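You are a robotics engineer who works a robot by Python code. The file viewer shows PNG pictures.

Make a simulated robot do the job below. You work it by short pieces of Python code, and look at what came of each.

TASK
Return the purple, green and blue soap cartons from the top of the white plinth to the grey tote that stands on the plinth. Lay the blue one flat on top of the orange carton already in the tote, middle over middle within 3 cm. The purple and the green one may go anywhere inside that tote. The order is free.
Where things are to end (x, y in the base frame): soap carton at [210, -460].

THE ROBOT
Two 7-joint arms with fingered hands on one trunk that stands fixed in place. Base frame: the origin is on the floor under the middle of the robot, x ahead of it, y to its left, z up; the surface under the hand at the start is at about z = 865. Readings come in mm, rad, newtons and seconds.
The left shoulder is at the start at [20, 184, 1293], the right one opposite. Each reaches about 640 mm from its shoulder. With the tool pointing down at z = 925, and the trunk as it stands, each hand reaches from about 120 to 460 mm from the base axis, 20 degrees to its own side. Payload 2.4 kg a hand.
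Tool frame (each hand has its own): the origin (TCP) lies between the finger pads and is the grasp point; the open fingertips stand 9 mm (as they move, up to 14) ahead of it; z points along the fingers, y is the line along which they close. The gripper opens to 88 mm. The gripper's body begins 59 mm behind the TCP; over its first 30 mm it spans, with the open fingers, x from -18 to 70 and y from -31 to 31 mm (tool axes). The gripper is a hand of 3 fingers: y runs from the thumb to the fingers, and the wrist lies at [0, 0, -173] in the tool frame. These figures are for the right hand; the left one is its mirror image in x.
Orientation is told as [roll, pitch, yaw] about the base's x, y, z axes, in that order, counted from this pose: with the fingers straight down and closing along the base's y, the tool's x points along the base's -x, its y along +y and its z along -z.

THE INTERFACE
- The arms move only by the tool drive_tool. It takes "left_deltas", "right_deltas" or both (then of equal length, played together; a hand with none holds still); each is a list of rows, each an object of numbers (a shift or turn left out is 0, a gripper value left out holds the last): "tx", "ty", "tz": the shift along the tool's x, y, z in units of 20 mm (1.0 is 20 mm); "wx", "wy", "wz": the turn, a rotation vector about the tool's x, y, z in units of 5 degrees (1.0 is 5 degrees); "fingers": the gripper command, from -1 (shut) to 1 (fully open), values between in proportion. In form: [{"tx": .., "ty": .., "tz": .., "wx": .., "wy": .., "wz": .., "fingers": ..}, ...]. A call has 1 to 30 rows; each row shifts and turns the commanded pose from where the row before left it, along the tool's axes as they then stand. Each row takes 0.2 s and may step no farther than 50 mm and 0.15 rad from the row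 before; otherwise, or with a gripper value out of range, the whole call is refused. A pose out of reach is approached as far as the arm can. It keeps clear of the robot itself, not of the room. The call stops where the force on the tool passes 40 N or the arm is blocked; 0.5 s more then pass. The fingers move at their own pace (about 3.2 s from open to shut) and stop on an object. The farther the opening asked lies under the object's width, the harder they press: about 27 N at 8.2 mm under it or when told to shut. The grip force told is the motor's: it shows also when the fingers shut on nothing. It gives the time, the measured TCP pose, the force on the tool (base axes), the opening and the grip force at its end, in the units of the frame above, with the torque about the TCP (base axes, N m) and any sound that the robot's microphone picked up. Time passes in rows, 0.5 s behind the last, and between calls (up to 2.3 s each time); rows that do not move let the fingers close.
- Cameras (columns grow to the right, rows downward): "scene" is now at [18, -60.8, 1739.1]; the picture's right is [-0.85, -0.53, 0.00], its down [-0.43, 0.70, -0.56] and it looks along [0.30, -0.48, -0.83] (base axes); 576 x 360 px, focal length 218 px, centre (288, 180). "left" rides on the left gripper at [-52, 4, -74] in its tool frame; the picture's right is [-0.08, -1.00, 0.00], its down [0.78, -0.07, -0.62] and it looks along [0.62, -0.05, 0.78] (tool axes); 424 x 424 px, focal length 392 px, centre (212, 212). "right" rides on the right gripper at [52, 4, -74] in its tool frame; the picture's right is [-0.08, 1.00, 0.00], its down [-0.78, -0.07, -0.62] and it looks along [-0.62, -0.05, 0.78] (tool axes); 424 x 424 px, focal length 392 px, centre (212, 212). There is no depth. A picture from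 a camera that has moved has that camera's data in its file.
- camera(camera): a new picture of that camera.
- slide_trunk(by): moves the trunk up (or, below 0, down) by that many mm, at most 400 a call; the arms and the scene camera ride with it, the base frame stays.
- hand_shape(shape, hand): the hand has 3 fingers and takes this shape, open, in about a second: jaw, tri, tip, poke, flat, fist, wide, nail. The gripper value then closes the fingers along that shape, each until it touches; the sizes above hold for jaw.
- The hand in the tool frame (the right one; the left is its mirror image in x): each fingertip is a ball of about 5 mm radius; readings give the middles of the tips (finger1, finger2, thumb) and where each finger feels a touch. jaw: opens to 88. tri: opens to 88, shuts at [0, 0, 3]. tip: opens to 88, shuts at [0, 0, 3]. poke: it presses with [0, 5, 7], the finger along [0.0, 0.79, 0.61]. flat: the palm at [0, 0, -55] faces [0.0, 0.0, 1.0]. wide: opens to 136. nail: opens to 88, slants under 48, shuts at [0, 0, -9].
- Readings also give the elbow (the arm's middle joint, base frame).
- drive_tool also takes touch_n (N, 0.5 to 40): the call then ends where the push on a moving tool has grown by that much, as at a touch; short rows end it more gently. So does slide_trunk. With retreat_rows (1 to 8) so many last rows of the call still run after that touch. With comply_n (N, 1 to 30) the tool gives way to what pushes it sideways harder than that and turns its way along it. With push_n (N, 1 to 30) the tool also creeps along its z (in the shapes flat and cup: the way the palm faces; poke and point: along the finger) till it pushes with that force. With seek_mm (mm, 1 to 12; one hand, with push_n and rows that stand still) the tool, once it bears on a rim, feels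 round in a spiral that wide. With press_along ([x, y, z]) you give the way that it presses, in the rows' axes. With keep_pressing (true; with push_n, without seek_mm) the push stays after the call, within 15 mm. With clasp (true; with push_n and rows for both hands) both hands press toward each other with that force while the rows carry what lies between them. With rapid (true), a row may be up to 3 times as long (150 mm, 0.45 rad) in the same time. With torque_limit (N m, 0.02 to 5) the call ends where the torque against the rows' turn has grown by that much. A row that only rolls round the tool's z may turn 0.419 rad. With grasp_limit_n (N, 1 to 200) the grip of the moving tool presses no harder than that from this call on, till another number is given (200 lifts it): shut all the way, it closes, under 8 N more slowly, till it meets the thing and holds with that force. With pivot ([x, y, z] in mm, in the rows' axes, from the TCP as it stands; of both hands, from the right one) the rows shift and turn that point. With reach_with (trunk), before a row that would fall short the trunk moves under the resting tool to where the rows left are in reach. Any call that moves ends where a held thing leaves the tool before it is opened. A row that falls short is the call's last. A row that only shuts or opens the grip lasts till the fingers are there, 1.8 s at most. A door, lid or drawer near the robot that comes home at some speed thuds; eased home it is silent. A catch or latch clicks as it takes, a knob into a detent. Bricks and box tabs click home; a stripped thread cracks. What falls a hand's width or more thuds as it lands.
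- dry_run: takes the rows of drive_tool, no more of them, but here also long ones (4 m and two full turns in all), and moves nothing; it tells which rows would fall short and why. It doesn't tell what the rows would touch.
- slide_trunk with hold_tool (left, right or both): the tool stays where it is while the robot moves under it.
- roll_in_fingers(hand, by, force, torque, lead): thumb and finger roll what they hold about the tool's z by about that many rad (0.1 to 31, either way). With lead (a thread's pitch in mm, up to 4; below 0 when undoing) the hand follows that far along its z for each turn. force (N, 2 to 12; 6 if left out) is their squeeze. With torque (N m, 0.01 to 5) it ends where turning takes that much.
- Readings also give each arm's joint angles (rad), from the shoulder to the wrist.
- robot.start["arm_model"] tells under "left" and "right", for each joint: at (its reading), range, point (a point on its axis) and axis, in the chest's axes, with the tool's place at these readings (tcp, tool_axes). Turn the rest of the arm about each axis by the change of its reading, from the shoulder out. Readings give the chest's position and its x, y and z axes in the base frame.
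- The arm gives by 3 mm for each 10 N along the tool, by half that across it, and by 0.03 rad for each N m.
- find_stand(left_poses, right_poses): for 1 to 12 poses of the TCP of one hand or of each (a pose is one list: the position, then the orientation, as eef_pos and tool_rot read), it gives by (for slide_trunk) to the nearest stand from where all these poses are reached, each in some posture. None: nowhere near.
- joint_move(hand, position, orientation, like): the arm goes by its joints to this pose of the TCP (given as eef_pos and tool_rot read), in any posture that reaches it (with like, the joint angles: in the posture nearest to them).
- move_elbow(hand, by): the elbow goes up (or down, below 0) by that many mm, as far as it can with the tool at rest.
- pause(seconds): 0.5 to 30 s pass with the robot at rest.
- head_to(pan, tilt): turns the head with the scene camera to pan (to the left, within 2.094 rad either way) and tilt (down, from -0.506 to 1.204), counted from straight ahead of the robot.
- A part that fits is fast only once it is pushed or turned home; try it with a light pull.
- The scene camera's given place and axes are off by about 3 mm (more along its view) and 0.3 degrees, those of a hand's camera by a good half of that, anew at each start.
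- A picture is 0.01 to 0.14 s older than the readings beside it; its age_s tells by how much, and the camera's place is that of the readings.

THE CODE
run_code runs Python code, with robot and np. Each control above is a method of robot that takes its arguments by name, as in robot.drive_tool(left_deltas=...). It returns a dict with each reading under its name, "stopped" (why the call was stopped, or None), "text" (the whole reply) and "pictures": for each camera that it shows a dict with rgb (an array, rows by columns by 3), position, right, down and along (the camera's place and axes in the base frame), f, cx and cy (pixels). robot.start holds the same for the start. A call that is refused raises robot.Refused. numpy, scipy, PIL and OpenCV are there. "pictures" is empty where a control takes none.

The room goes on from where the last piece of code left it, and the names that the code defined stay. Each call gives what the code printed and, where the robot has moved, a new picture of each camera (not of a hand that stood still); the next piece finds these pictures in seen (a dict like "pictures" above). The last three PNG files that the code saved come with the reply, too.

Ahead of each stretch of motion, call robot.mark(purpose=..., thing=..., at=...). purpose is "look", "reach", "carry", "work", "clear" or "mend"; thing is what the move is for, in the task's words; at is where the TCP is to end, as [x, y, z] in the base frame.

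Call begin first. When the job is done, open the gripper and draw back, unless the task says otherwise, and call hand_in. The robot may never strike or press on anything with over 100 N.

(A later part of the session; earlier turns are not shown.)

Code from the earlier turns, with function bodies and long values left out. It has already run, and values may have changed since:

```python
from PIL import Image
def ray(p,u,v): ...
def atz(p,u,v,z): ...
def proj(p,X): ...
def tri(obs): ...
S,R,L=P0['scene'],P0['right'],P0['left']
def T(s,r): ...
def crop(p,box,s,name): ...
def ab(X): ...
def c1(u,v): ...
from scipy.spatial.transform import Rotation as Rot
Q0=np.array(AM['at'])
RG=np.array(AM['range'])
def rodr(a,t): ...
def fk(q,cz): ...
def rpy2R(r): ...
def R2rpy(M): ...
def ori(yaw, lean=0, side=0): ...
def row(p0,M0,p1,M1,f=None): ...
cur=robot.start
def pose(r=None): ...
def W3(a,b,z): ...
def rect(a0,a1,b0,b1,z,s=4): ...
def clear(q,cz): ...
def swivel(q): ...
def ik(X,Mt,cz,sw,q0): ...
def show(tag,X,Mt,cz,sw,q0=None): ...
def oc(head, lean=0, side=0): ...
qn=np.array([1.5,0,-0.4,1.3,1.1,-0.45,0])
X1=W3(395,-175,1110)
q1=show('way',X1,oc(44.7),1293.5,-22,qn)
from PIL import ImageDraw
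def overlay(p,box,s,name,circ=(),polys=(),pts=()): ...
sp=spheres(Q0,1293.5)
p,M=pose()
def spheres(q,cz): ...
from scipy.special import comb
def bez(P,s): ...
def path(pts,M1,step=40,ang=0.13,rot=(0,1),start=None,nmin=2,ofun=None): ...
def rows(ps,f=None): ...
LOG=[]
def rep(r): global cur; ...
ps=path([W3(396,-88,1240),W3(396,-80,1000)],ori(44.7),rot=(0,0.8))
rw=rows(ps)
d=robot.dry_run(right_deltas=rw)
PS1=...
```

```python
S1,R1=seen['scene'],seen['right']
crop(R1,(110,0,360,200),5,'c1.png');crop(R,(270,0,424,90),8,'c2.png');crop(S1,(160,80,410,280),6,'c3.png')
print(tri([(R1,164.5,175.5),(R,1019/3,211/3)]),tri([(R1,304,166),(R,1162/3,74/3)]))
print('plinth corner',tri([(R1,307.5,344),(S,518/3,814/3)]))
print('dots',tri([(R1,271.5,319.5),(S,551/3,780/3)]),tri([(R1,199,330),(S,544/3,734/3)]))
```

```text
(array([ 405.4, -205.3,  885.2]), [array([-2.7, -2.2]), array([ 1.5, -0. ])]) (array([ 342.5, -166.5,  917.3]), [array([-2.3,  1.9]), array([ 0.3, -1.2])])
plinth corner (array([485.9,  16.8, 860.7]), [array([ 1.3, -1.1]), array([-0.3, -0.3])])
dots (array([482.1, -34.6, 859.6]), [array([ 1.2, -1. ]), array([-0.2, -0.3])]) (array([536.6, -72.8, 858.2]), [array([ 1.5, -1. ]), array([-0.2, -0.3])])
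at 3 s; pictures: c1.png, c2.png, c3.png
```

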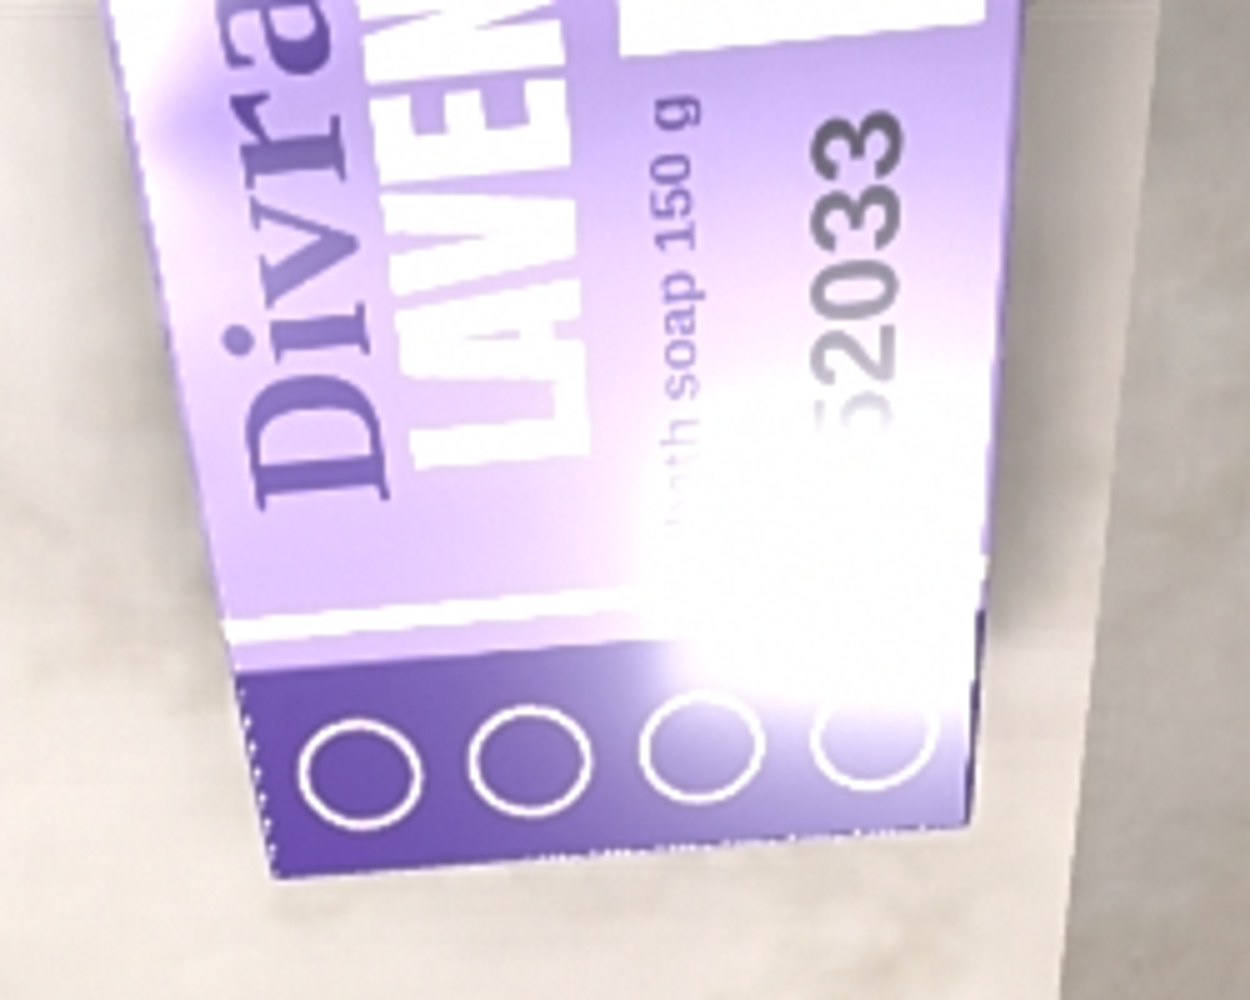

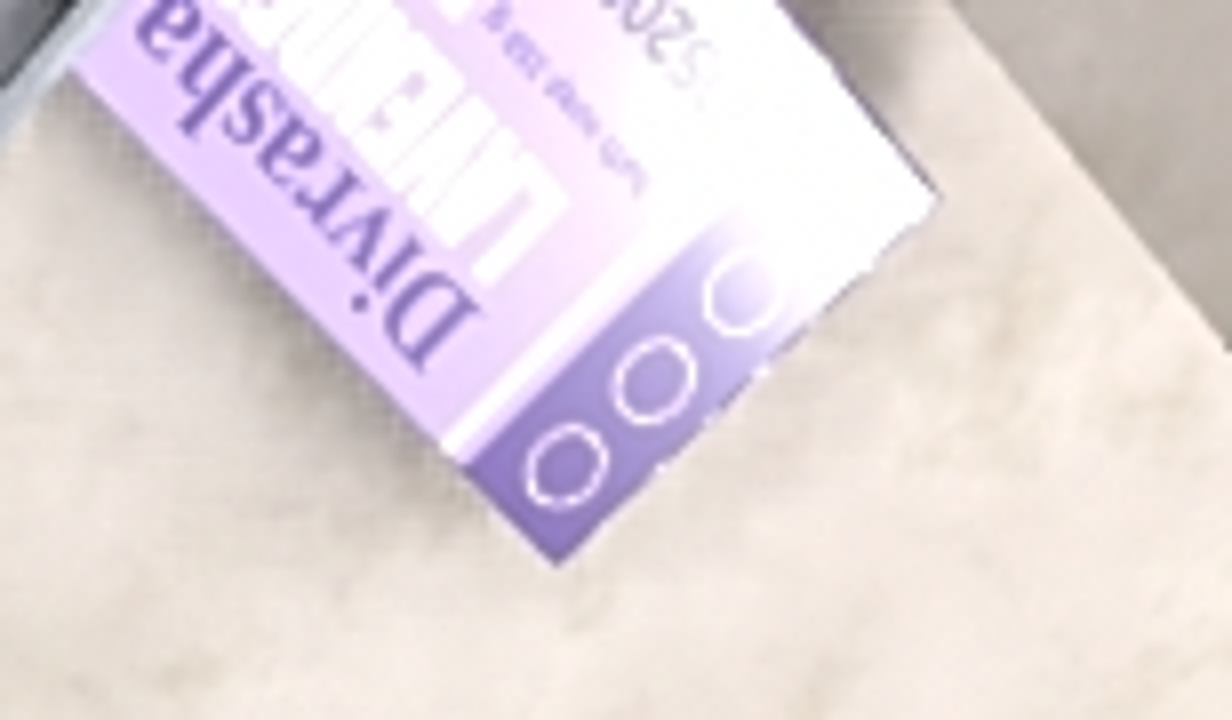

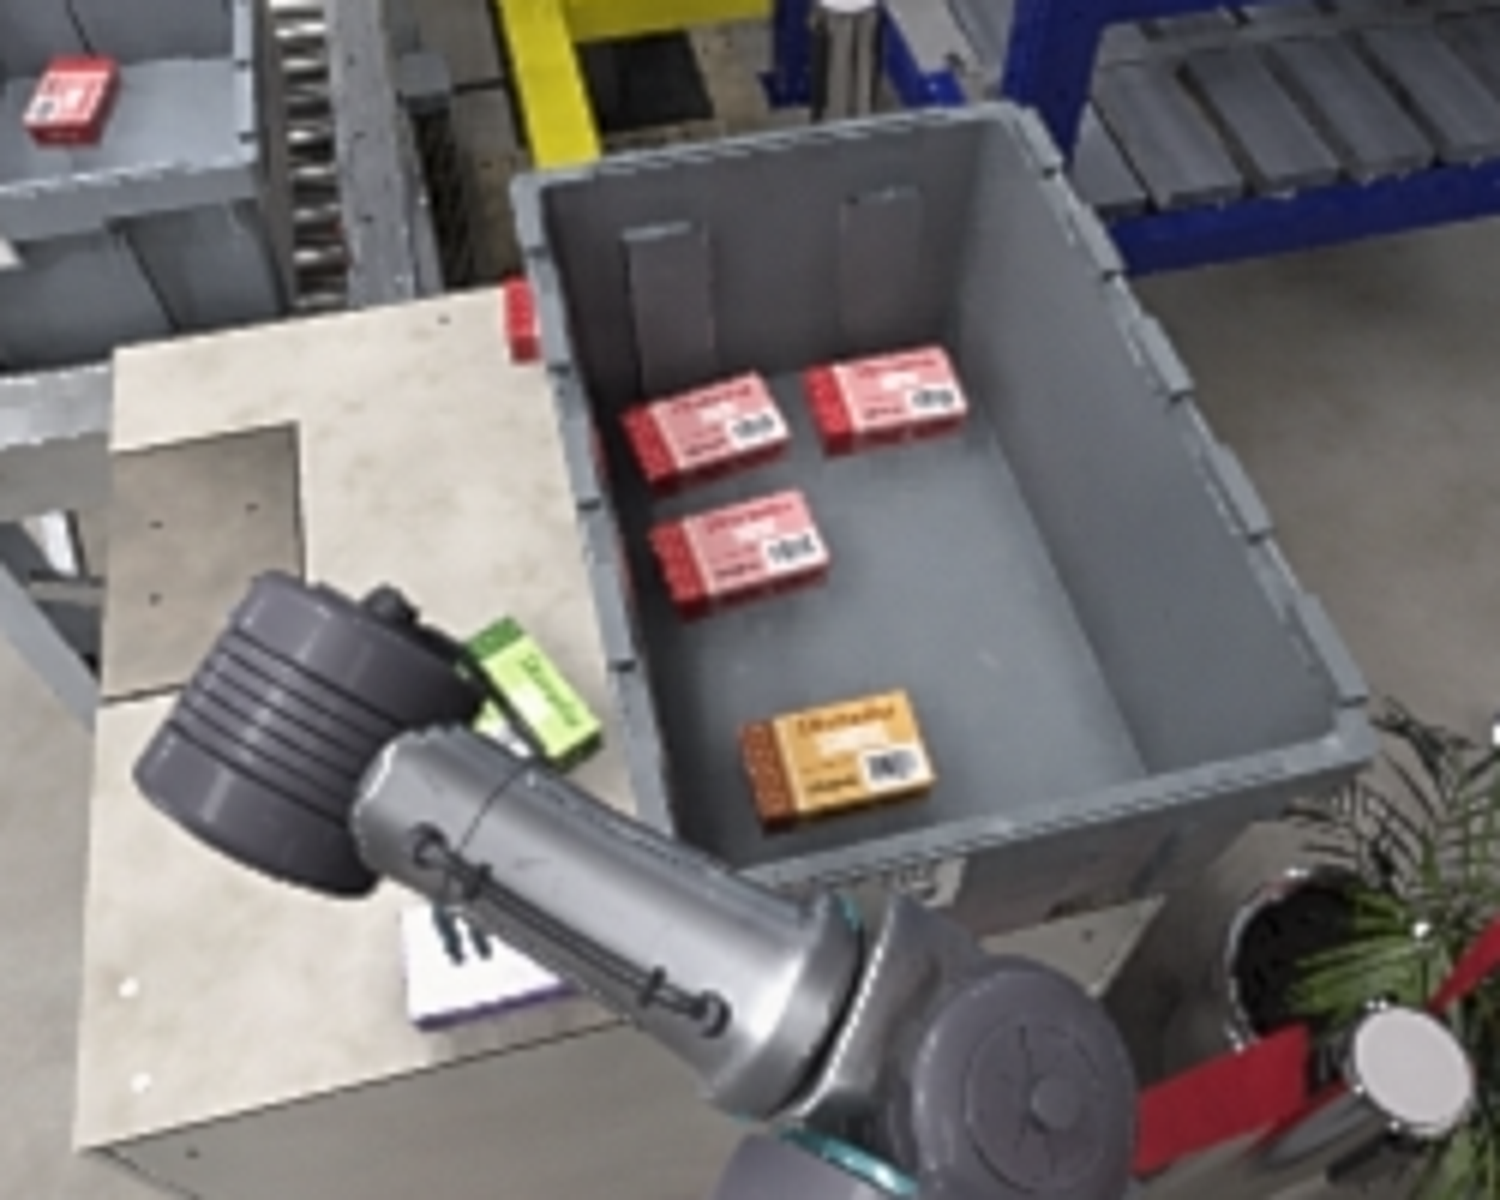

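```python
for z in(880,885,890,895,900):
    a=[atz(R1,110+u/5,v/5,z) for u,v in[(273,880),(970,826),(100,0),(1026,0),(360,774),(702,745)]]
    b=[atz(R,270+u/8,v/8,z) for u,v in[(556,568),(943,197),(566,466),(742,292)]]
    print(z,np.linalg.norm(a[0]-a[1]).round(1),np.linalg.norm(b[0]-b[1]).round(1),np.linalg.norm(a[4]-a[5]).round(1),np.linalg.norm(b[2]-b[3]).round(1),[ab(x) for x in a[:4]],[ab(x) for x in b[:2]])
def jac(q,cz):
    t,Mx,pts,axs=fk(q,cz)
    return t,Mx,np.vstack([np.cross(axs,t-pts).T/1000,axs.T])
def sim(ps,q,cz,sub=6,verbose=False,k=0.0):
    q=np.array(q,float);out=[]
    mid=RG.mean(1);half=(RG[:,1]-RG[:,0])/2
    for i in range(1,len(ps)):
        rv=Rot.from_matrix(ps[i][1]@ps[i-1][1].T).as_rotvec()
        for s in np.arange(1,sub+1)/sub:
            X=ps[i-1][0]*(1-s)+ps[i][0]*s;Mt=Rot.from_rotvec(rv*s).as_matrix()@ps[i-1][1]
            for it in range(3):
                t,Mx,J=jac(q,cz);e=np.r_[(X-t)/1000,Rot.from_matrix(Mt@Mx.T).as_rotvec()]
                Jp=J.T@np.linalg.inv(J@J.T+1e-5*np.eye(6))
                q=np.clip(q+Jp@e+(np.eye(7)-Jp@J)@(k*(mid-q)/half**2),RG[:,0],RG[:,1])
        out.append(q.copy())
        if verbose: print(i,ab(ps[i][0]),'err',np.linalg.norm(fk(q,cz)[0]-ps[i][0]).round(1),np.round(q,2).tolist(),'sw',round(swivel(q)),list(clear(q,cz).values()))
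    return out
o=sim(PS1,Q0,1293.5,verbose=True)
def c3(u,v): return 160+u/6,80+v/6
print('orange',[ab(atz(S1,*c3(*q),895)) for q in[(738,725),(904,690),(936,782),(762,820)]])
print('green',[ab(atz(S1,*c3(*q),890)) for q in[(508,617),(601,726),(555,760)]])
print('floor',[ab(atz(S1,*c3(*q),865)) for q in[(985,430),(1147,773)]])
print('rim',[ab(atz(S1,*c3(*q),1105)) for q in[(510,178),(540,188),(640,810),(672,835),(740,868),(1325,737),(1378,760),(790,895)]])
```

```text
880 80.8 77.2 38.4 35.9 [array([ 430.6, -149.8,  880. ]), array([ 349.7, -149.3,  880. ]), array([431.1, -57.4, 880. ]), array([350. , -64.3, 880. ])] [array([ 433.2, -146. ,  880. ]), array([ 356. , -145.6,  880. ])]
885 78.7 76.5 37.4 35.5 [array([ 429.6, -146.6,  885. ]), array([ 350.8, -146.1,  885. ]), array([430.1, -56.6, 885. ]), array([351.1, -63.3, 885. ])] [array([ 432.9, -143.7,  885. ]), array([ 356.5, -143.3,  885. ])]
890 76.6 75.7 36.4 35.2 [array([ 428.6, -143.4,  890. ]), array([ 352. , -142.9,  890. ]), array([429.1, -55.9, 890. ]), array([352.2, -62.4, 890. ])] [array([ 432.7, -141.4,  890. ]), array([ 357., -141.,  890.])]
895 74.5 75.0 35.4 34.9 [array([ 427.6, -140.2,  895. ]), array([ 353.1, -139.7,  895. ]), array([428.1, -55.1, 895. ]), array([353.3, -61.4, 895. ])] [array([ 432.5, -139. ,  895. ]), array([ 357.4, -138.7,  895. ])]
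900 72.5 74.3 34.5 34.5 [array([ 426.6, -137. ,  900. ]), array([ 354.2, -136.6,  900. ]), array([427.1, -54.3, 900. ]), array([354.4, -60.4, 900. ])] [array([ 432.2, -136.7,  900. ]), array([ 357.9, -136.3,  900. ])]
1 [ 441.2   55.  1334.9] err 0.0 [2.41, -0.24, -1.39, 1.51, -2.38, 1.66, 0.28] sw -57 [187, 311, 351, 365, 276, 295]
2 [ 432.5   27.8 1312.1] err 0.0 [2.39, -0.33, -1.32, 1.61, -2.33, 1.6, 0.23] sw -59 [187, 308, 340, 342, 253, 270]
3 [ 424.7    3.2 1286.3] err 2.8 [2.36, -0.4, -1.25, 1.7, -2.28, 1.54, 0.18] sw -60 [187, 304, 324, 315, 227, 242]
4 [ 417.7  -18.4 1257.7] err 11.0 [2.38, -0.4, -1.1, 1.77, -2.26, 1.42, 0.16] sw -54 [187, 306, 293, 284, 197, 209]
5 [ 411.7  -36.7 1226.6] err 6.1 [2.44, -0.4, -0.88, 1.82, -2.3, 1.24, 0.17] sw -47 [187, 314, 267, 257, 173, 180]
6 [ 406.8  -51.6 1193.6] err 1.5 [2.43, -0.4, -0.73, 1.85, -2.3, 1.09, 0.14] sw -42 [187, 313, 242, 231, 151, 151]
7 [ 402.9  -63.1 1159.1] err 0.0 [2.38, -0.4, -0.65, 1.87, -2.25, 0.97, 0.06] sw -40 [187, 304, 214, 203, 128, 120]
8 [ 399.9  -71.4 1123.7] err 0.0 [2.3, -0.38, -0.58, 1.87, -2.2, 0.86, -0.03] sw -38 [187, 290, 185, 173, 106, 89]
9 [ 397.9  -76.9 1087.6] err 0.0 [2.21, -0.34, -0.51, 1.85, -2.15, 0.75, -0.12] sw -35 [187, 274, 157, 144, 88, 60]
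10 [ 396.6  -79.7 1051.2] err 0.0 [2.1, -0.31, -0.47, 1.81, -2.09, 0.66, -0.15] sw -33 [187, 254, 130, 116, 77, 38]
11 [ 396.   -80.3 1014.6] err 0.0 [1.99, -0.27, -0.43, 1.75, -2.04, 0.57, -0.18] sw -30 [187, 231, 106, 90, 75, 32]
12 [ 396.  -80. 1000.] err 0.0 [1.94, -0.25, -0.42, 1.72, -2.03, 0.54, -0.19] sw -30 [187, 221, 97, 81, 75, 32]
orange [array([512.3, 111.9, 895. ]), array([513.7, 238.8, 895. ]), array([435.7, 239.8, 895. ]), array([434.7, 112.4, 895. ])]
green [array([648.3, -42. , 890. ]), array([536.7,  13.9, 890. ]), array([516.4, -22.9, 890. ])]
floor [array([770.2, 391. , 865. ]), array([421.3, 402. , 865. ])]
rim [array([ 893.2,   22.8, 1105. ]), array([ 876.7,   43.3, 1105. ]), array([ 360.3,   30.3, 1105. ]), array([ 342.5,   44.2, 1105. ]), array([ 316.7,   74.9, 1105. ]), array([ 319.7,  403. , 1105. ]), array([ 300.3,  424.6, 1105. ]), array([ 296.8,   96.6, 1105. ])]
at 3 s; pictures: none, as the robot has not moved
```

```python
ps=path([W3(390.7,-77,940),W3(390.7,-77,882)],ori(44.6),step=28)
robot.mark(purpose='reach',thing='purple soap carton',at=ps[-1][0].round().tolist())
r=rep(robot.drive_tool(right_deltas=rows(ps)))
if r['stopped'] is None and np.linalg.norm(r['right_ft_force'])<3:
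    rep(robot.drive_tool(right_deltas=[dict(fingers=-1)]))
```

```text
t 4.5 stopped None pos [329.1, -221.9, 884.9] ab [389.1 -78.5 884.9] rot [ 0.1  0.1 44.6]
 F [0.3, -0.4, 0.8] Mo [-0.03, -0.01, 0.0] open 88.1 grip 0.0 tips [[8.2, 48.8, 3.8], [-8.5, 48.9, 3.9], [0.6, -49.9, 2.7]]
 q [1.545, -0.087, -0.278, 1.361, -2.149, 0.33, -0.08] cz 1291.3 sw -20 {'upper': 148, 'elbow': 127, 'fore': 75, 'wrist': 63, 'hand': 67, 'cam': 59}
  {'right_touch': [None, None, [-0.4, -38.3, -17.0]], "right joints allow a turn about the tool's z of": [3.142, -3.316]}
t 6.0 stopped None pos [329.2, -221.2, 883.6] ab [388.6 -79.1 883.6] rot [ 0.2  0.1 44.6]
 F [0.3, -0.9, 1.3] Mo [0.06, 0.08, 0.0] open 74.6 grip 27.2 tips [[7.4, 39.7, 4.1], [-7.7, 39.4, 3.8], [-0.5, -39.7, 4.8]]
 q [1.546, -0.089, -0.278, 1.363, -2.15, 0.332, -0.08] cz 1291.3 sw -20 {'upper': 148, 'elbow': 127, 'fore': 75, 'wrist': 63, 'hand': 67, 'cam': 59}
  {'left_mean force': [0.02, -0.12, 0.03], 'right_mean force': [0.48, -0.55, 0.78], 'right_touch': [[8.0, 37.9, 4.4], [-8.2, 38.6, 4.0], [-0.7, -35.8, -16.2]], "right joints allow a turn about the tool's z of": [3.142, -3.316]}
at 6 s; pictures: scene, right
```

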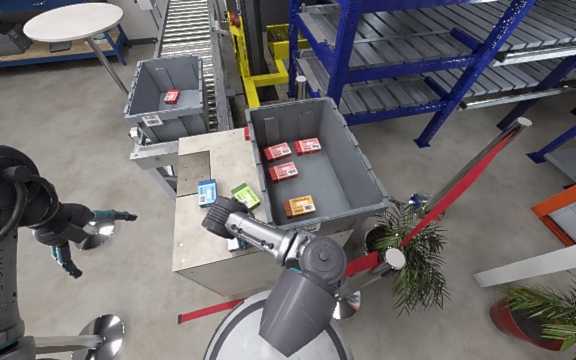

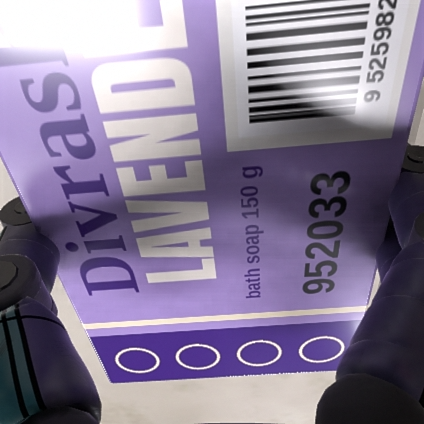

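```python
S2,R2=seen['scene'],seen['right']
crop(R2,(0,0,424,424),3,'c1.png');crop(S2,(170,150,290,260),10,'c2.png')
for a,b in [((360,774),(137,360)),((530,760),(198,356.5)),((702,745),(259,352.5)),((273,880),(110,383)),((620,57),(227,152))]:
    X,e=tri([(R1,110+a[0]/5,a[1]/5),(R2,*b)]);print(ab(X),e)
p,M=pose();q=cur['right_joint angles'];cz=cur['chest position'][2]
ps1=path([W3(392,-88,960),W3(400,-88,1060)],ori(35),step=36,rot=(0.5,1))
ps2=path([W3(412,-88,1200),W3(435,0,1215),W3(440,300,1215),W3(432,312,1130)],ori(-45),start=ps1[-1],step=42,rot=(0,0.9))
ps3=path([W3(430,315,950)],ori(-45),start=ps2[-1])
o=sim(ps1+ps2[1:]+ps3[1:],q,cz,verbose=True)
```

```text
[ 415.7 -128.4  894.8] [array([1.7, 0.4]), array([-3.1, -0.5])]
[ 397.8 -128.1  895. ] [array([1.9, 0.2]), array([-3.4, -0.3])]
[ 380.2 -127.6  895.1] [array([ 1.7, -0.1]), array([-3.1,  0. ])]
[ 426.8 -140.8  894.7] [array([1.7, 0.5]), array([-3. , -0.6])]
[385.4 -63.4 892.4] [array([2. , 0.1]), array([-4.5, -0.2])]
1 [389.4 -80.9 899.9] err 0.0 [1.61, -0.1, -0.28, 1.42, -2.15, 0.34, -0.08] sw -20 [159, 143, 78, 62, 80, 60]
2 [391.  -83.5 929.5] err 0.0 [1.73, -0.12, -0.29, 1.53, -2.16, 0.37, -0.08] sw -20 [176, 169, 82, 65, 79, 61]
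3 [392.7 -85.4 959.1] err 0.0 [1.83, -0.15, -0.3, 1.61, -2.17, 0.41, -0.07] sw -21 [181, 193, 87, 69, 81, 50]
4 [394.7 -86.8 988.8] err 0.0 [1.93, -0.18, -0.33, 1.68, -2.18, 0.47, -0.02] sw -23 [184, 215, 98, 81, 82, 39]
5 [ 396.8  -87.6 1018.5] err 0.0 [2.03, -0.22, -0.37, 1.73, -2.19, 0.54, 0.04] sw -26 [186, 235, 114, 98, 83, 40]
6 [ 399.1  -88.  1048.1] err 0.0 [2.11, -0.26, -0.41, 1.77, -2.21, 0.62, 0.11] sw -28 [186, 252, 134, 119, 85, 44]
7 [ 400.  -88. 1060.] err 0.0 [2.15, -0.28, -0.43, 1.78, -2.22, 0.66, 0.14] sw -30 [186, 259, 142, 128, 87, 49]
8 [ 402.1  -87.  1082.3] err 0.0 [2.2, -0.31, -0.47, 1.79, -2.24, 0.73, 0.21] sw -32 [186, 270, 159, 145, 94, 63]
9 [ 406.7  -79.1 1118.5] err 0.0 [2.29, -0.34, -0.54, 1.81, -2.27, 0.84, 0.32] sw -35 [186, 285, 185, 172, 108, 88]
10 [ 411.7  -62.6 1146.7] err 0.0 [2.35, -0.34, -0.61, 1.83, -2.29, 0.92, 0.41] sw -37 [186, 296, 203, 191, 117, 109]
11 [ 416.7  -37.2 1168. ] err 0.0 [2.4, -0.32, -0.69, 1.87, -2.32, 0.98, 0.46] sw -38 [186, 304, 215, 204, 123, 126]
12 [ 421.4   -3.3 1183.1] err 0.0 [2.44, -0.28, -0.78, 1.92, -2.35, 1.0, 0.48] sw -38 [186, 309, 223, 214, 127, 140]
13 [ 425.6   36.1 1192.4] err 0.0 [2.47, -0.21, -0.88, 1.96, -2.38, 1.01, 0.48] sw -37 [186, 313, 231, 223, 133, 150]
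14 [ 428.8   76.5 1197. ] err 0.0 [2.49, -0.13, -0.98, 1.98, -2.41, 1.0, 0.46] sw -36 [186, 314, 237, 228, 141, 162]
15 [ 431.3  117.2 1198. ] err 0.0 [2.5, -0.03, -1.08, 1.98, -2.43, 0.99, 0.44] sw -34 [186, 313, 246, 236, 153, 164]
16 [ 433.2  157.9 1196. ] err 0.0 [2.51, 0.07, -1.18, 1.95, -2.45, 0.98, 0.43] sw -33 [186, 312, 257, 246, 171, 162]
17 [ 434.5  198.4 1191.1] err 0.0 [2.51, 0.19, -1.26, 1.9, -2.46, 0.97, 0.42] sw -32 [186, 308, 254, 243, 169, 158]
18 [ 435.1  238.2 1182.5] err 0.0 [2.51, 0.32, -1.34, 1.83, -2.46, 0.96, 0.42] sw -32 [186, 300, 246, 235, 162, 150]
19 [ 434.9  276.2 1168.5] err 0.0 [2.51, 0.46, -1.4, 1.75, -2.45, 0.96, 0.45] sw -32 [186, 287, 234, 222, 151, 137]
20 [ 433.3  306.1 1145. ] err 0.0 [2.5, 0.6, -1.42, 1.68, -2.42, 0.92, 0.45] sw -32 [186, 272, 210, 200, 129, 115]
21 [ 432.  312. 1130.] err 0.0 [2.49, 0.65, -1.4, 1.67, -2.41, 0.88, 0.43] sw -31 [186, 265, 194, 184, 114, 101]
22 [ 431.8  312.3 1110. ] err 0.0 [2.48, 0.7, -1.35, 1.67, -2.4, 0.82, 0.42] sw -30 [185, 257, 176, 166, 100, 84]
23 [ 431.4  312.9 1073.6] err 0.0 [2.43, 0.79, -1.26, 1.65, -2.38, 0.72, 0.4] sw -27 [184, 239, 145, 135, 81, 56]
24 [ 431.   313.5 1037.3] err 0.0 [2.38, 0.9, -1.16, 1.61, -2.37, 0.63, 0.39] sw -25 [181, 219, 117, 106, 71, 39]
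25 [ 430.6  314.2 1000.9] err 0.0 [2.29, 1.01, -1.03, 1.54, -2.38, 0.55, 0.41] sw -22 [178, 195, 94, 82, 69, 38]
26 [430.2 314.8 964.5] err 0.0 [2.14, 1.12, -0.84, 1.44, -2.43, 0.48, 0.45] sw -19 [175, 168, 78, 65, 66, 35]
27 [430. 315. 950.] err 0.0 [2.06, 1.16, -0.74, 1.39, -2.46, 0.46, 0.47] sw -18 [169, 156, 74, 62, 64, 34]
at 6 s; pictures: c1.png, c2.png
```

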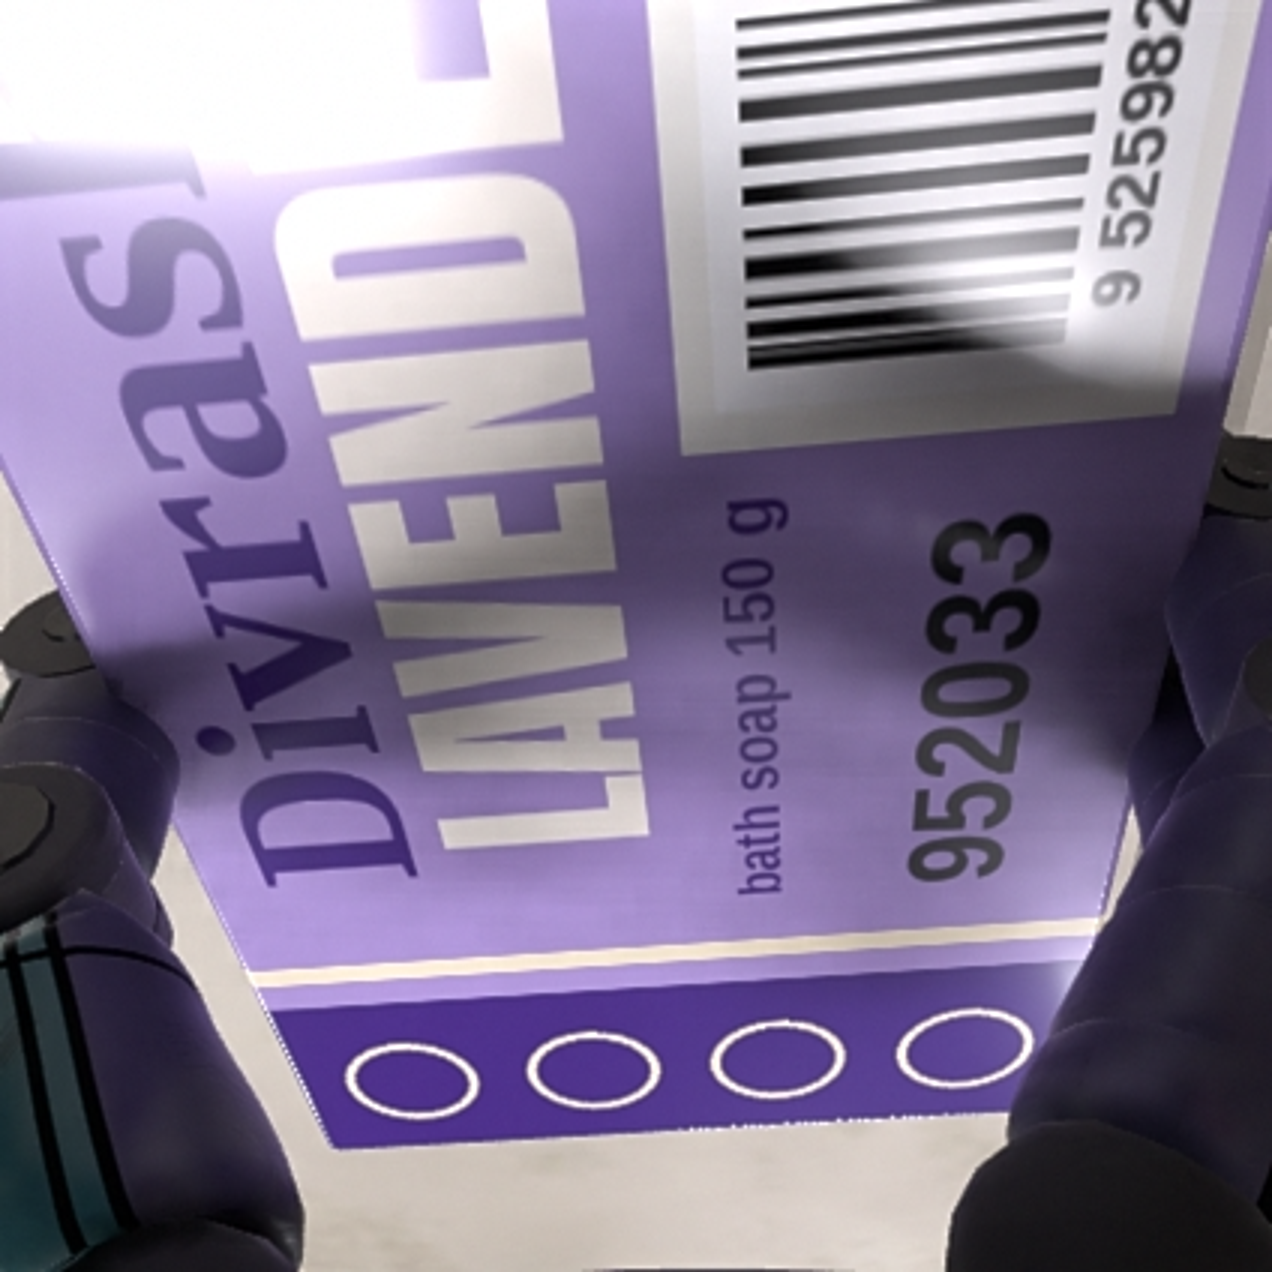

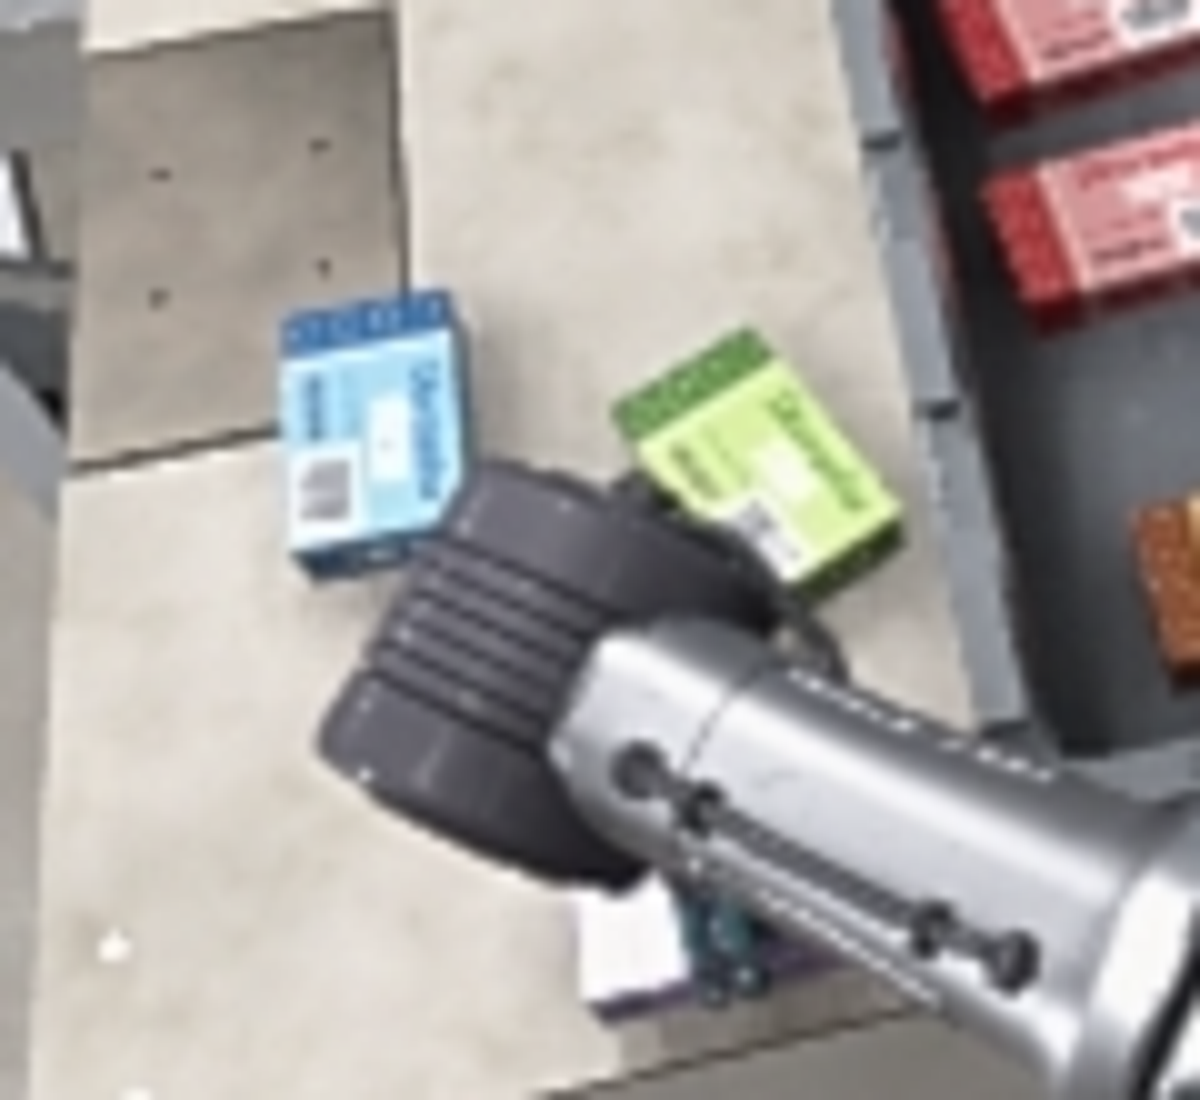

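```python
robot.mark(purpose='carry',thing='purple soap carton',at=W3(432,316,886).round().tolist())
ps=path([W3(391,-84,940)],ori(44.6),step=25)
r=rep(robot.drive_tool(right_deltas=rows(ps)))
def go(ps,f=None,**k):
    rw=rows(ps,f);d=robot.dry_run(right_deltas=rw)
    if 'every row is in reach' not in d['text']:
        print('NOT RUN',d['text']);return None
    return rep(robot.drive_tool(right_deltas=rw,**k))
if r['stopped'] is None and abs(r['right_opening']-74.6)<1.5:
    ps2=path([W3(395,-92,1130),W3(412,-92,1220),W3(435,0,1200),W3(440,305,1215),W3(434,314,1130)],ori(-45),step=42,rot=(0.1,0.9))
    ps3=path([W3(432,316,960)],ori(-45),start=ps2[-1])
    go(ps2+ps3[1:])
```

```text
t 7.2 stopped None pos [335.1, -219.8, 939.1] ab [391.8 -84.3 939.1] rot [-0.5 -0.3 44.6]
 F [0.9, -0.3, -1.9] Mo [0.01, 0.01, -0.02] open 73.8 grip 26.8 tips [[7.4, 39.7, 4.1], [-7.7, 39.4, 3.8], [-0.5, -39.7, 4.8]]
 q [1.775, -0.096, -0.251, 1.573, -2.208, 0.328, -0.073] cz 1292.6 sw -18 {'upper': 180, 'elbow': 179, 'fore': 81, 'wrist': 63, 'hand': 77, 'cam': 59}
  {'right_touch': [[8.7, 36.6, 3.4], [-8.3, 37.0, 3.8], [0.1, -35.8, -17.0]], "right joints allow a turn about the tool's z of": [3.316, -3.316]}
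t 12.5 stopped None pos [77.7, -529.5, 961.4] ab [431.6 316.5 961.4] rot [ -0.1   0.3 -45.1]
 F [-0.7, -0.6, -1.7] Mo [-0.01, 0.03, 0.0] open 72.8 grip 26.7 tips [[7.7, 37.8, 3.9], [-7.9, 38.2, 3.3], [-0.4, -42.5, 3.4]]
 q [2.128, 1.138, -0.819, 1.421, -2.47, 0.48, 0.475] cz 1292.9 sw -19 {'upper': 175, 'elbow': 166, 'fore': 76, 'wrist': 63, 'hand': 64, 'cam': 35}
  {'right_touch': [[8.0, 35.1, 4.2], [-8.4, 36.6, 3.9], [0.0, -37.3, -16.5]], "right joints allow a turn about the tool's z of": [2.793, -3.665]}
at 12 s; pictures: scene, right
```

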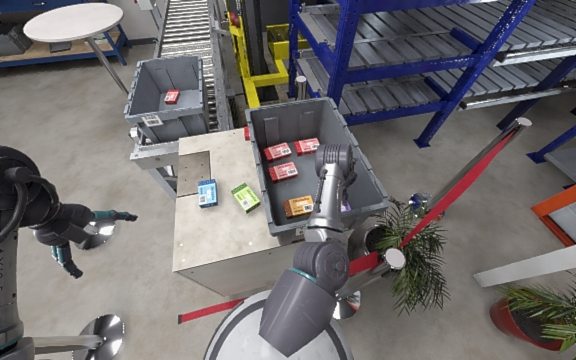

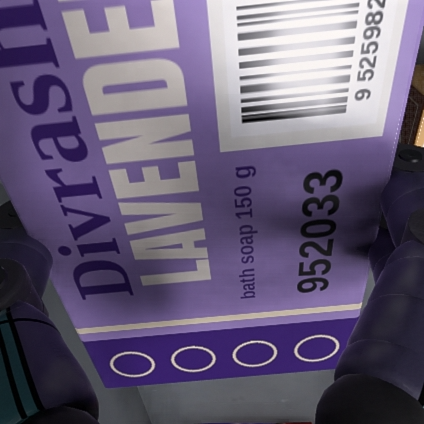

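```python
S3,R3=seen['scene'],seen['right']
ps=path([W3(430,316,905)],ori(-45),step=25)
r=rep(robot.drive_tool(right_deltas=rows(ps)))
if r['stopped'] is None:
    r=rep(robot.drive_tool(right_deltas=[dict(tz=0.15)]*9,touch_n=3))
```

```text
t 13.7 stopped None pos [75.5, -526.8, 904.2] ab [428.1 316.1 904.2] rot [ -0.3  -0.1 -44.9]
 F [-1.0, -0.1, -2.0] Mo [-0.01, -0.05, -0.03] open 72.8 grip 27.5 tips [[7.7, 37.8, 3.9], [-7.9, 38.2, 3.3], [-0.4, -42.5, 3.4]]
 q [1.569, 1.218, -0.293, 1.218, -2.417, 0.45, 0.468] cz 1292.7 sw -20 {'upper': 143, 'elbow': 113, 'fore': 68, 'wrist': 59, 'hand': 61, 'cam': 29}
  {'right_touch': [[8.4, 36.4, 3.8], [-8.2, 36.4, 3.9], [-0.2, -37.6, -16.9]], "right joints allow a turn about the tool's z of": [2.793, -3.665]}
t 15.6 stopped stopped in row 7 (right hand): the force on the tool changed by as much as was asked; the commanded pose now lies on the row's line, as far along as the tool got pos [77.7, -528.3, 890.4] ab [430.7 315.6 890.4] rot [ -0.2  -0.1 -44.9]
 F [0.3, 0.7, -0.4] Mo [0.02, 0.01, 0.0] open 72.9 grip 27.4 tips [[7.7, 37.8, 3.9], [-7.9, 38.2, 3.3], [-0.4, -42.5, 3.4]]
 q [1.358, 1.204, -0.12, 1.129, -2.391, 0.475, 0.478] cz 1292.7 sw -22 {'upper': 128, 'elbow': 95, 'fore': 64, 'wrist': 58, 'hand': 60, 'cam': 29}
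  {'right_touch': [[7.6, 35.8, 4.0], [-8.2, 35.8, 4.1], [-0.5, -37.4, -17.5]], "right joints allow a turn about the tool's z of": [2.793, -3.665], 'stopped in row 7 (right hand)': "the force on the tool changed by as much as was asked; the commanded pose now lies on the row's line, as far along as the tool got"}
at 16 s; pictures: scene, right
```

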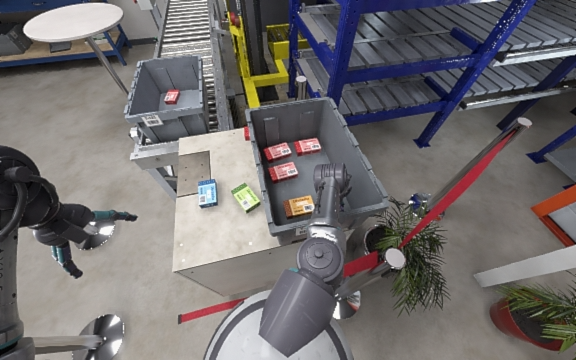

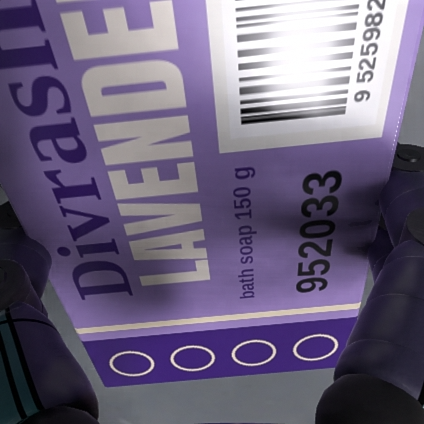

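```python
robot.mark(purpose='clear',thing='purple soap carton',at=W3(436,314,1000).round().tolist())
rep(robot.drive_tool(right_deltas=[dict(fingers=1)]))
p,M=pose();q=cur['right_joint angles'];cz=cur['chest position'][2]
MG=ori(-22.5,24,-6)
print(ab(-173*MG[:,2]),np.degrees(np.arctan2(MG[1,1],MG[0,1]))-90,MG[2,1])
psA=path([W3(431,316,940),W3(437,314,1000)],M,step=32)
psB=path([W3(442,312,1190),W3(445,290,1190),W3(480,0,1190),W3(530,-70,1190),W3(535,-72,1100)],MG,start=psA[-1],step=44,rot=(0.3,0.95))
o=sim(psA+psB[1:],q,cz,verbose=True)
st=(psB[-1][0]-[0,0,90],MG)
psC=path([W3(560,-50,960),W3(572,-46,885)],MG,start=st,step=30)
o=sim(psC,o[-1],cz-90,verbose=True)
```

```text
t 17.1 stopped None pos [76.1, -527.6, 890.0] ab [429.1 316.3 890. ] rot [ -0.3  -0.1 -44.9]
 F [0.0, -0.2, -0.1] Mo [0.03, 0.0, 0.0] open 88.0 grip 0.1 tips [[8.3, 48.8, 3.9], [-7.5, 50.2, 3.5], [0.2, -50.9, 2.2]]
 q [1.36, 1.204, -0.12, 1.134, -2.389, 0.468, 0.475] cz 1292.7 sw -22 {'upper': 128, 'elbow': 95, 'fore': 63, 'wrist': 58, 'hand': 60, 'cam': 29}
  {'left_mean force': [-0.13, -0.13, -0.02], 'right_mean force': [0.01, -0.34, 0.24], "right joints allow a turn about the tool's z of": [2.793, -3.665]}
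[-71.5  10.6 157.2] -24.947889416712016 -0.0954915028125263
1 [429.8 316.1 905.3] err 0.0 [1.56, 1.21, -0.29, 1.21, -2.41, 0.46, 0.47] sw -21 [142, 112, 70, 59, 61, 31]
2 [431.4 315.7 933.2] err 0.0 [1.85, 1.17, -0.58, 1.32, -2.39, 0.47, 0.44] sw -21 [159, 139, 73, 61, 63, 34]
3 [433.5 315.1 961.1] err 0.0 [2.03, 1.1, -0.79, 1.41, -2.34, 0.51, 0.4] sw -23 [172, 161, 77, 65, 65, 38]
4 [435.9 314.4 988.9] err 0.0 [2.15, 1.02, -0.94, 1.48, -2.3, 0.57, 0.38] sw -25 [177, 181, 88, 77, 68, 42]
5 [ 437.  314. 1000.] err 0.0 [2.18, 0.99, -0.99, 1.5, -2.3, 0.59, 0.37] sw -26 [178, 189, 94, 83, 69, 44]
6 [ 437.7  313.6 1023.8] err 0.0 [2.25, 0.92, -1.08, 1.55, -2.29, 0.64, 0.37] sw -28 [180, 204, 109, 98, 71, 44]
7 [ 439.1  310.5 1066.9] err 0.0 [2.33, 0.8, -1.22, 1.61, -2.29, 0.75, 0.37] sw -31 [183, 229, 142, 132, 81, 58]
8 [ 441.6  300.2 1108.7] err 0.0 [2.38, 0.66, -1.31, 1.66, -2.31, 0.85, 0.41] sw -34 [186, 250, 182, 172, 110, 88]
9 [ 446.   275.2 1143.2] err 0.0 [2.39, 0.52, -1.34, 1.71, -2.34, 0.93, 0.47] sw -36 [187, 268, 217, 204, 140, 119]
10 [ 452.3  238.1 1164. ] err 0.0 [2.39, 0.37, -1.32, 1.78, -2.33, 0.96, 0.53] sw -37 [187, 280, 236, 224, 158, 139]
11 [ 459.6  196.9 1174.8] err 0.0 [2.4, 0.22, -1.25, 1.86, -2.29, 0.93, 0.56] sw -37 [187, 289, 245, 232, 168, 147]
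12 [ 467.6  154.7 1180.1] err 0.0 [2.39, 0.1, -1.17, 1.9, -2.24, 0.91, 0.62] sw -38 [187, 292, 240, 230, 155, 151]
13 [ 476.3  112.4 1181.9] err 0.0 [2.37, -0.01, -1.09, 1.9, -2.18, 0.89, 0.68] sw -39 [187, 291, 227, 218, 136, 142]
14 [ 485.8   70.2 1181.1] err 0.0 [2.33, -0.1, -1.02, 1.88, -2.13, 0.87, 0.75] sw -42 [187, 288, 217, 209, 122, 127]
15 [ 496.4   28.5 1177.3] err 0.0 [2.29, -0.18, -0.96, 1.82, -2.09, 0.85, 0.83] sw -44 [187, 281, 210, 201, 116, 118]
16 [ 508.4  -12.2 1169.1] err 0.0 [2.22, -0.23, -0.9, 1.73, -2.05, 0.82, 0.9] sw -46 [187, 272, 202, 192, 111, 108]
17 [ 522.   -49.2 1151.9] err 0.0 [2.14, -0.27, -0.86, 1.63, -2.0, 0.74, 0.94] sw -47 [187, 257, 190, 178, 108, 96]
18 [ 533.2  -70.3 1117.1] err 0.0 [2.05, -0.25, -0.78, 1.57, -1.9, 0.58, 0.86] sw -45 [187, 239, 160, 146, 92, 74]
19 [ 535.  -72. 1100.] err 0.0 [2.01, -0.23, -0.75, 1.55, -1.87, 0.55, 0.85] sw -44 [187, 230, 146, 132, 82, 65]
1 [540.9 -66.9 997.4] err 0.0 [1.97, -0.19, -0.74, 1.52, -1.86, 0.52, 0.82] sw -43 [121, 141, 68, 51, 54, 54]
2 [550.5 -59.2 973.2] err 0.0 [1.9, -0.12, -0.72, 1.45, -1.82, 0.48, 0.77] sw -42 [117, 124, 51, 34, 45, 60]
3 [558.4 -53.4 948. ] err 0.0 [1.82, -0.06, -0.7, 1.37, -1.8, 0.45, 0.75] sw -41 [104, 104, 42, 25, 39, 60]
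4 [564.9 -49.3 922.1] err 0.0 [1.73, -0.01, -0.68, 1.28, -1.78, 0.42, 0.74] sw -41 [89, 83, 38, 21, 39, 57]
5 [570.2 -46.7 895.7] err 0.0 [1.63, 0.03, -0.67, 1.17, -1.78, 0.41, 0.77] sw -42 [72, 60, 37, 26, 49, 57]
6 [572. -46. 885.] err 0.0 [1.59, 0.04, -0.68, 1.12, -1.78, 0.41, 0.79] sw -43 [64, 50, 36, 31, 55, 53]
at 17 s; pictures: scene, right
```

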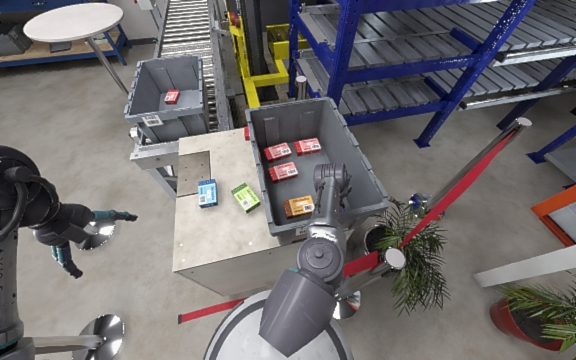

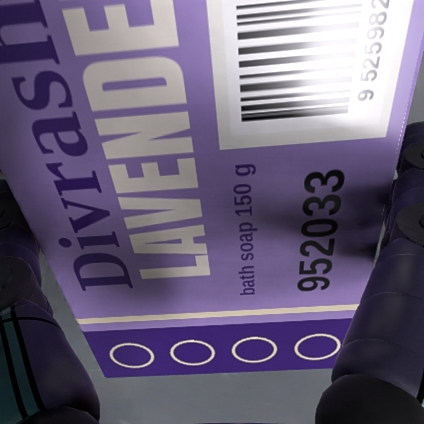

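```python
MG=ori(-21,21,-7.5)
print(ab(-173*MG[:,2]))
p,M=pose()
psA=path([W3(429.5,316,940),W3(437,314,1000)],M,step=32)
psB=path([W3(442,312,1190),W3(445,290,1190),W3(480,0,1190),W3(520,-66,1190),W3(522,-68,1100)],MG,start=psA[-1],step=44,rot=(0.3,0.95))
robot.mark(purpose='reach',thing='green soap carton',at=[437,-377,884])
r=go(psA+psB[1:])
if r and r['stopped'] is None:
    q=np.array(cur['right_joint angles']);c=clear(q,1200);print(c)
    R4=robot.camera(camera='right')['pictures']['right']
    if min(c.values())>25: rep(robot.slide_trunk(by=-92))
```

```text
[-65.3   4.8 160.1]
t 21.4 stopped None pos [414.0, -325.9, 1100.3] ab [ 522.7  -65.9 1100.3] rot [ -7.4 -21.1 -21.3]
 F [0.5, -0.1, 0.9] Mo [-0.01, 0.01, -0.02] open 86.8 grip 0.0 tips [[8.6, 48.5, 3.2], [-8.8, 49.2, 3.7], [0.5, -50.3, 1.6]]
 q [2.046, -0.229, -0.714, 1.592, -1.979, 0.536, 0.885] cz 1293.7 sw -42 {'upper': 187, 'elbow': 239, 'fore': 148, 'wrist': 135, 'hand': 80, 'cam': 63}
  {"right joints allow a turn about the tool's z of": [2.094, -4.363]}
{'upper': 122, 'elbow': 155, 'fore': 78, 'wrist': 61, 'hand': 57, 'cam': 49}
t 23.1 stopped None pos [415.4, -325.7, 1009.1] ab [ 523.6  -67.1 1009.1] rot [ -7.4 -21.1 -21.3]
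 F [-0.2, 0.9, -1.1] Mo [-0.01, 0.0, 0.0] open 86.8 grip 0.1 tips [[8.6, 48.5, 3.2], [-8.8, 49.2, 3.7], [0.5, -50.3, 1.6]]
 q [2.054, -0.227, -0.71, 1.592, -1.993, 0.536, 0.894] cz 1200.7 sw -41 {'upper': 122, 'elbow': 157, 'fore': 79, 'wrist': 63, 'hand': 58, 'cam': 49}
at 23 s; pictures: scene, right, left
```

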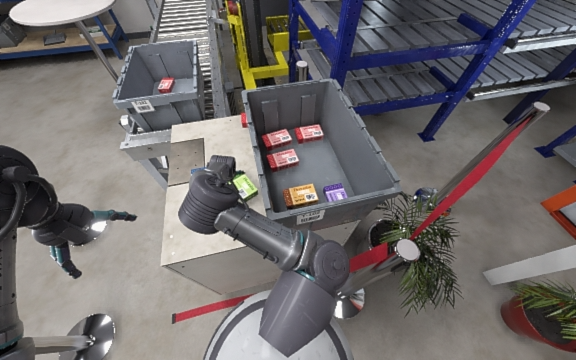

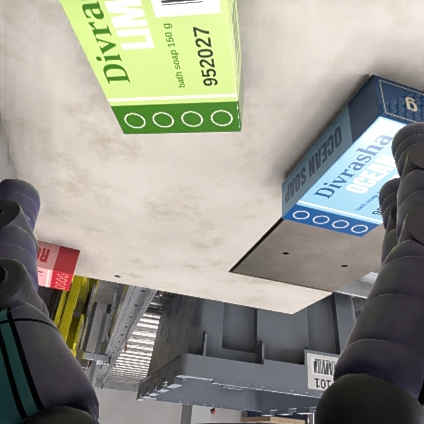

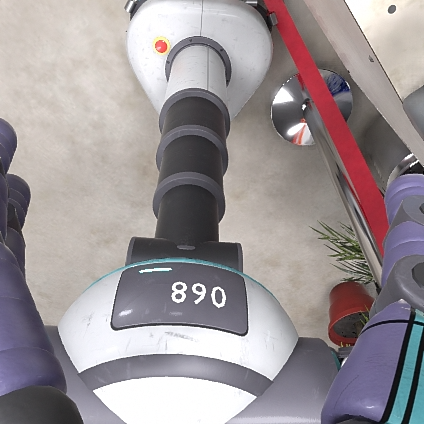

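```python
S5,R5=seen['scene'],seen['right']
crop(R5,(0,0,424,280),3,'c1.png');crop(R4,(0,0,424,280),3,'c2.png')
print(tri([(R5,123.5,134.5),(R,537/3,420/3)]),tri([(R5,241.5,131),(R,680/3,455/3)]))
print(tri([(R5,281.5,217),(R,670/3,625/3)]),tri([(R5,380.5,116),(R,829/3,474/3)]),tri([(R5,360,237),(R,764/3,686/3)]),tri([(R5,372,74),(R,821/3,447/3)]))
for z in(894,897):
    g=[atz(R5,*x,z) for x in[(123.5,134.5),(241.5,131),(85,0),(233,0)]];print([ab(x) for x in g],g,np.linalg.norm(g[0]-g[1]))
    b=[atz(R5,*x,z) for x in[(281.5,217),(380.5,116),(360,237)]];print([ab(x) for x in b],b)
```

```text
(array([ 482.5, -437.2,  899.5]), [array([1.6, 1.6]), array([-0.4, -0.8])]) (array([ 509.2, -368.4,  898.1]), [array([1.7, 1.3]), array([-0.6, -0.6])])
(array([ 618.3, -381.7,  896.5]), [array([2.5, 1.1]), array([-1.1, -0.7])]) (array([ 527.8, -293.2,  897.3]), [array([2.1, 0.4]), array([-0.7, -0.2])]) (array([ 666.7, -329.6,  899.3]), [array([2.1, 0.5]), array([-1. , -0.3])]) (array([ 533.1, -293.4,  858.7]), [array([3.6, 1. ]), array([-1.2, -0.6])])
[array([655.8, -35. , 894. ]), array([ 623.5, -103.9,  894. ]), array([570.1,  -9.3, 894. ]), array([547.5, -71.4, 894. ])] [array([ 485.4, -442.4,  894. ]), array([ 511.8, -371. ,  894. ]), array([ 406.9, -399.4,  894. ]), array([ 435.2, -339.7,  894. ])] 76.09447388743922
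[array([ 708.9, -171.5,  894. ]), array([ 582.2, -171.2,  894. ]), array([ 711.3, -247.7,  894. ])] [array([ 619.9, -384.4,  894. ]), array([ 530.7, -294.4,  894. ]), array([ 675.8, -332.5,  894. ])]
[array([652. , -35.2, 897. ]), array([ 620.3, -102.9,  897. ]), array([567.9, -10. , 897. ]), array([545.7, -71. , 897. ])] [array([ 482.9, -439.5,  897. ]), array([ 508.8, -369.5,  897. ]), array([ 405.9, -397.3,  897. ]), array([ 433.7, -338.7,  897. ])] 74.69824500877064
[array([ 704.2, -169.2,  897. ]), array([ 579.8, -168.9,  897. ]), array([ 706.5, -244. ,  897. ])] [array([ 614.9, -382.6,  897. ]), array([ 527.3, -294.2,  897. ]), array([ 669.8, -331.7,  897. ])]
at 23 s; pictures: c1.png, c2.png
```

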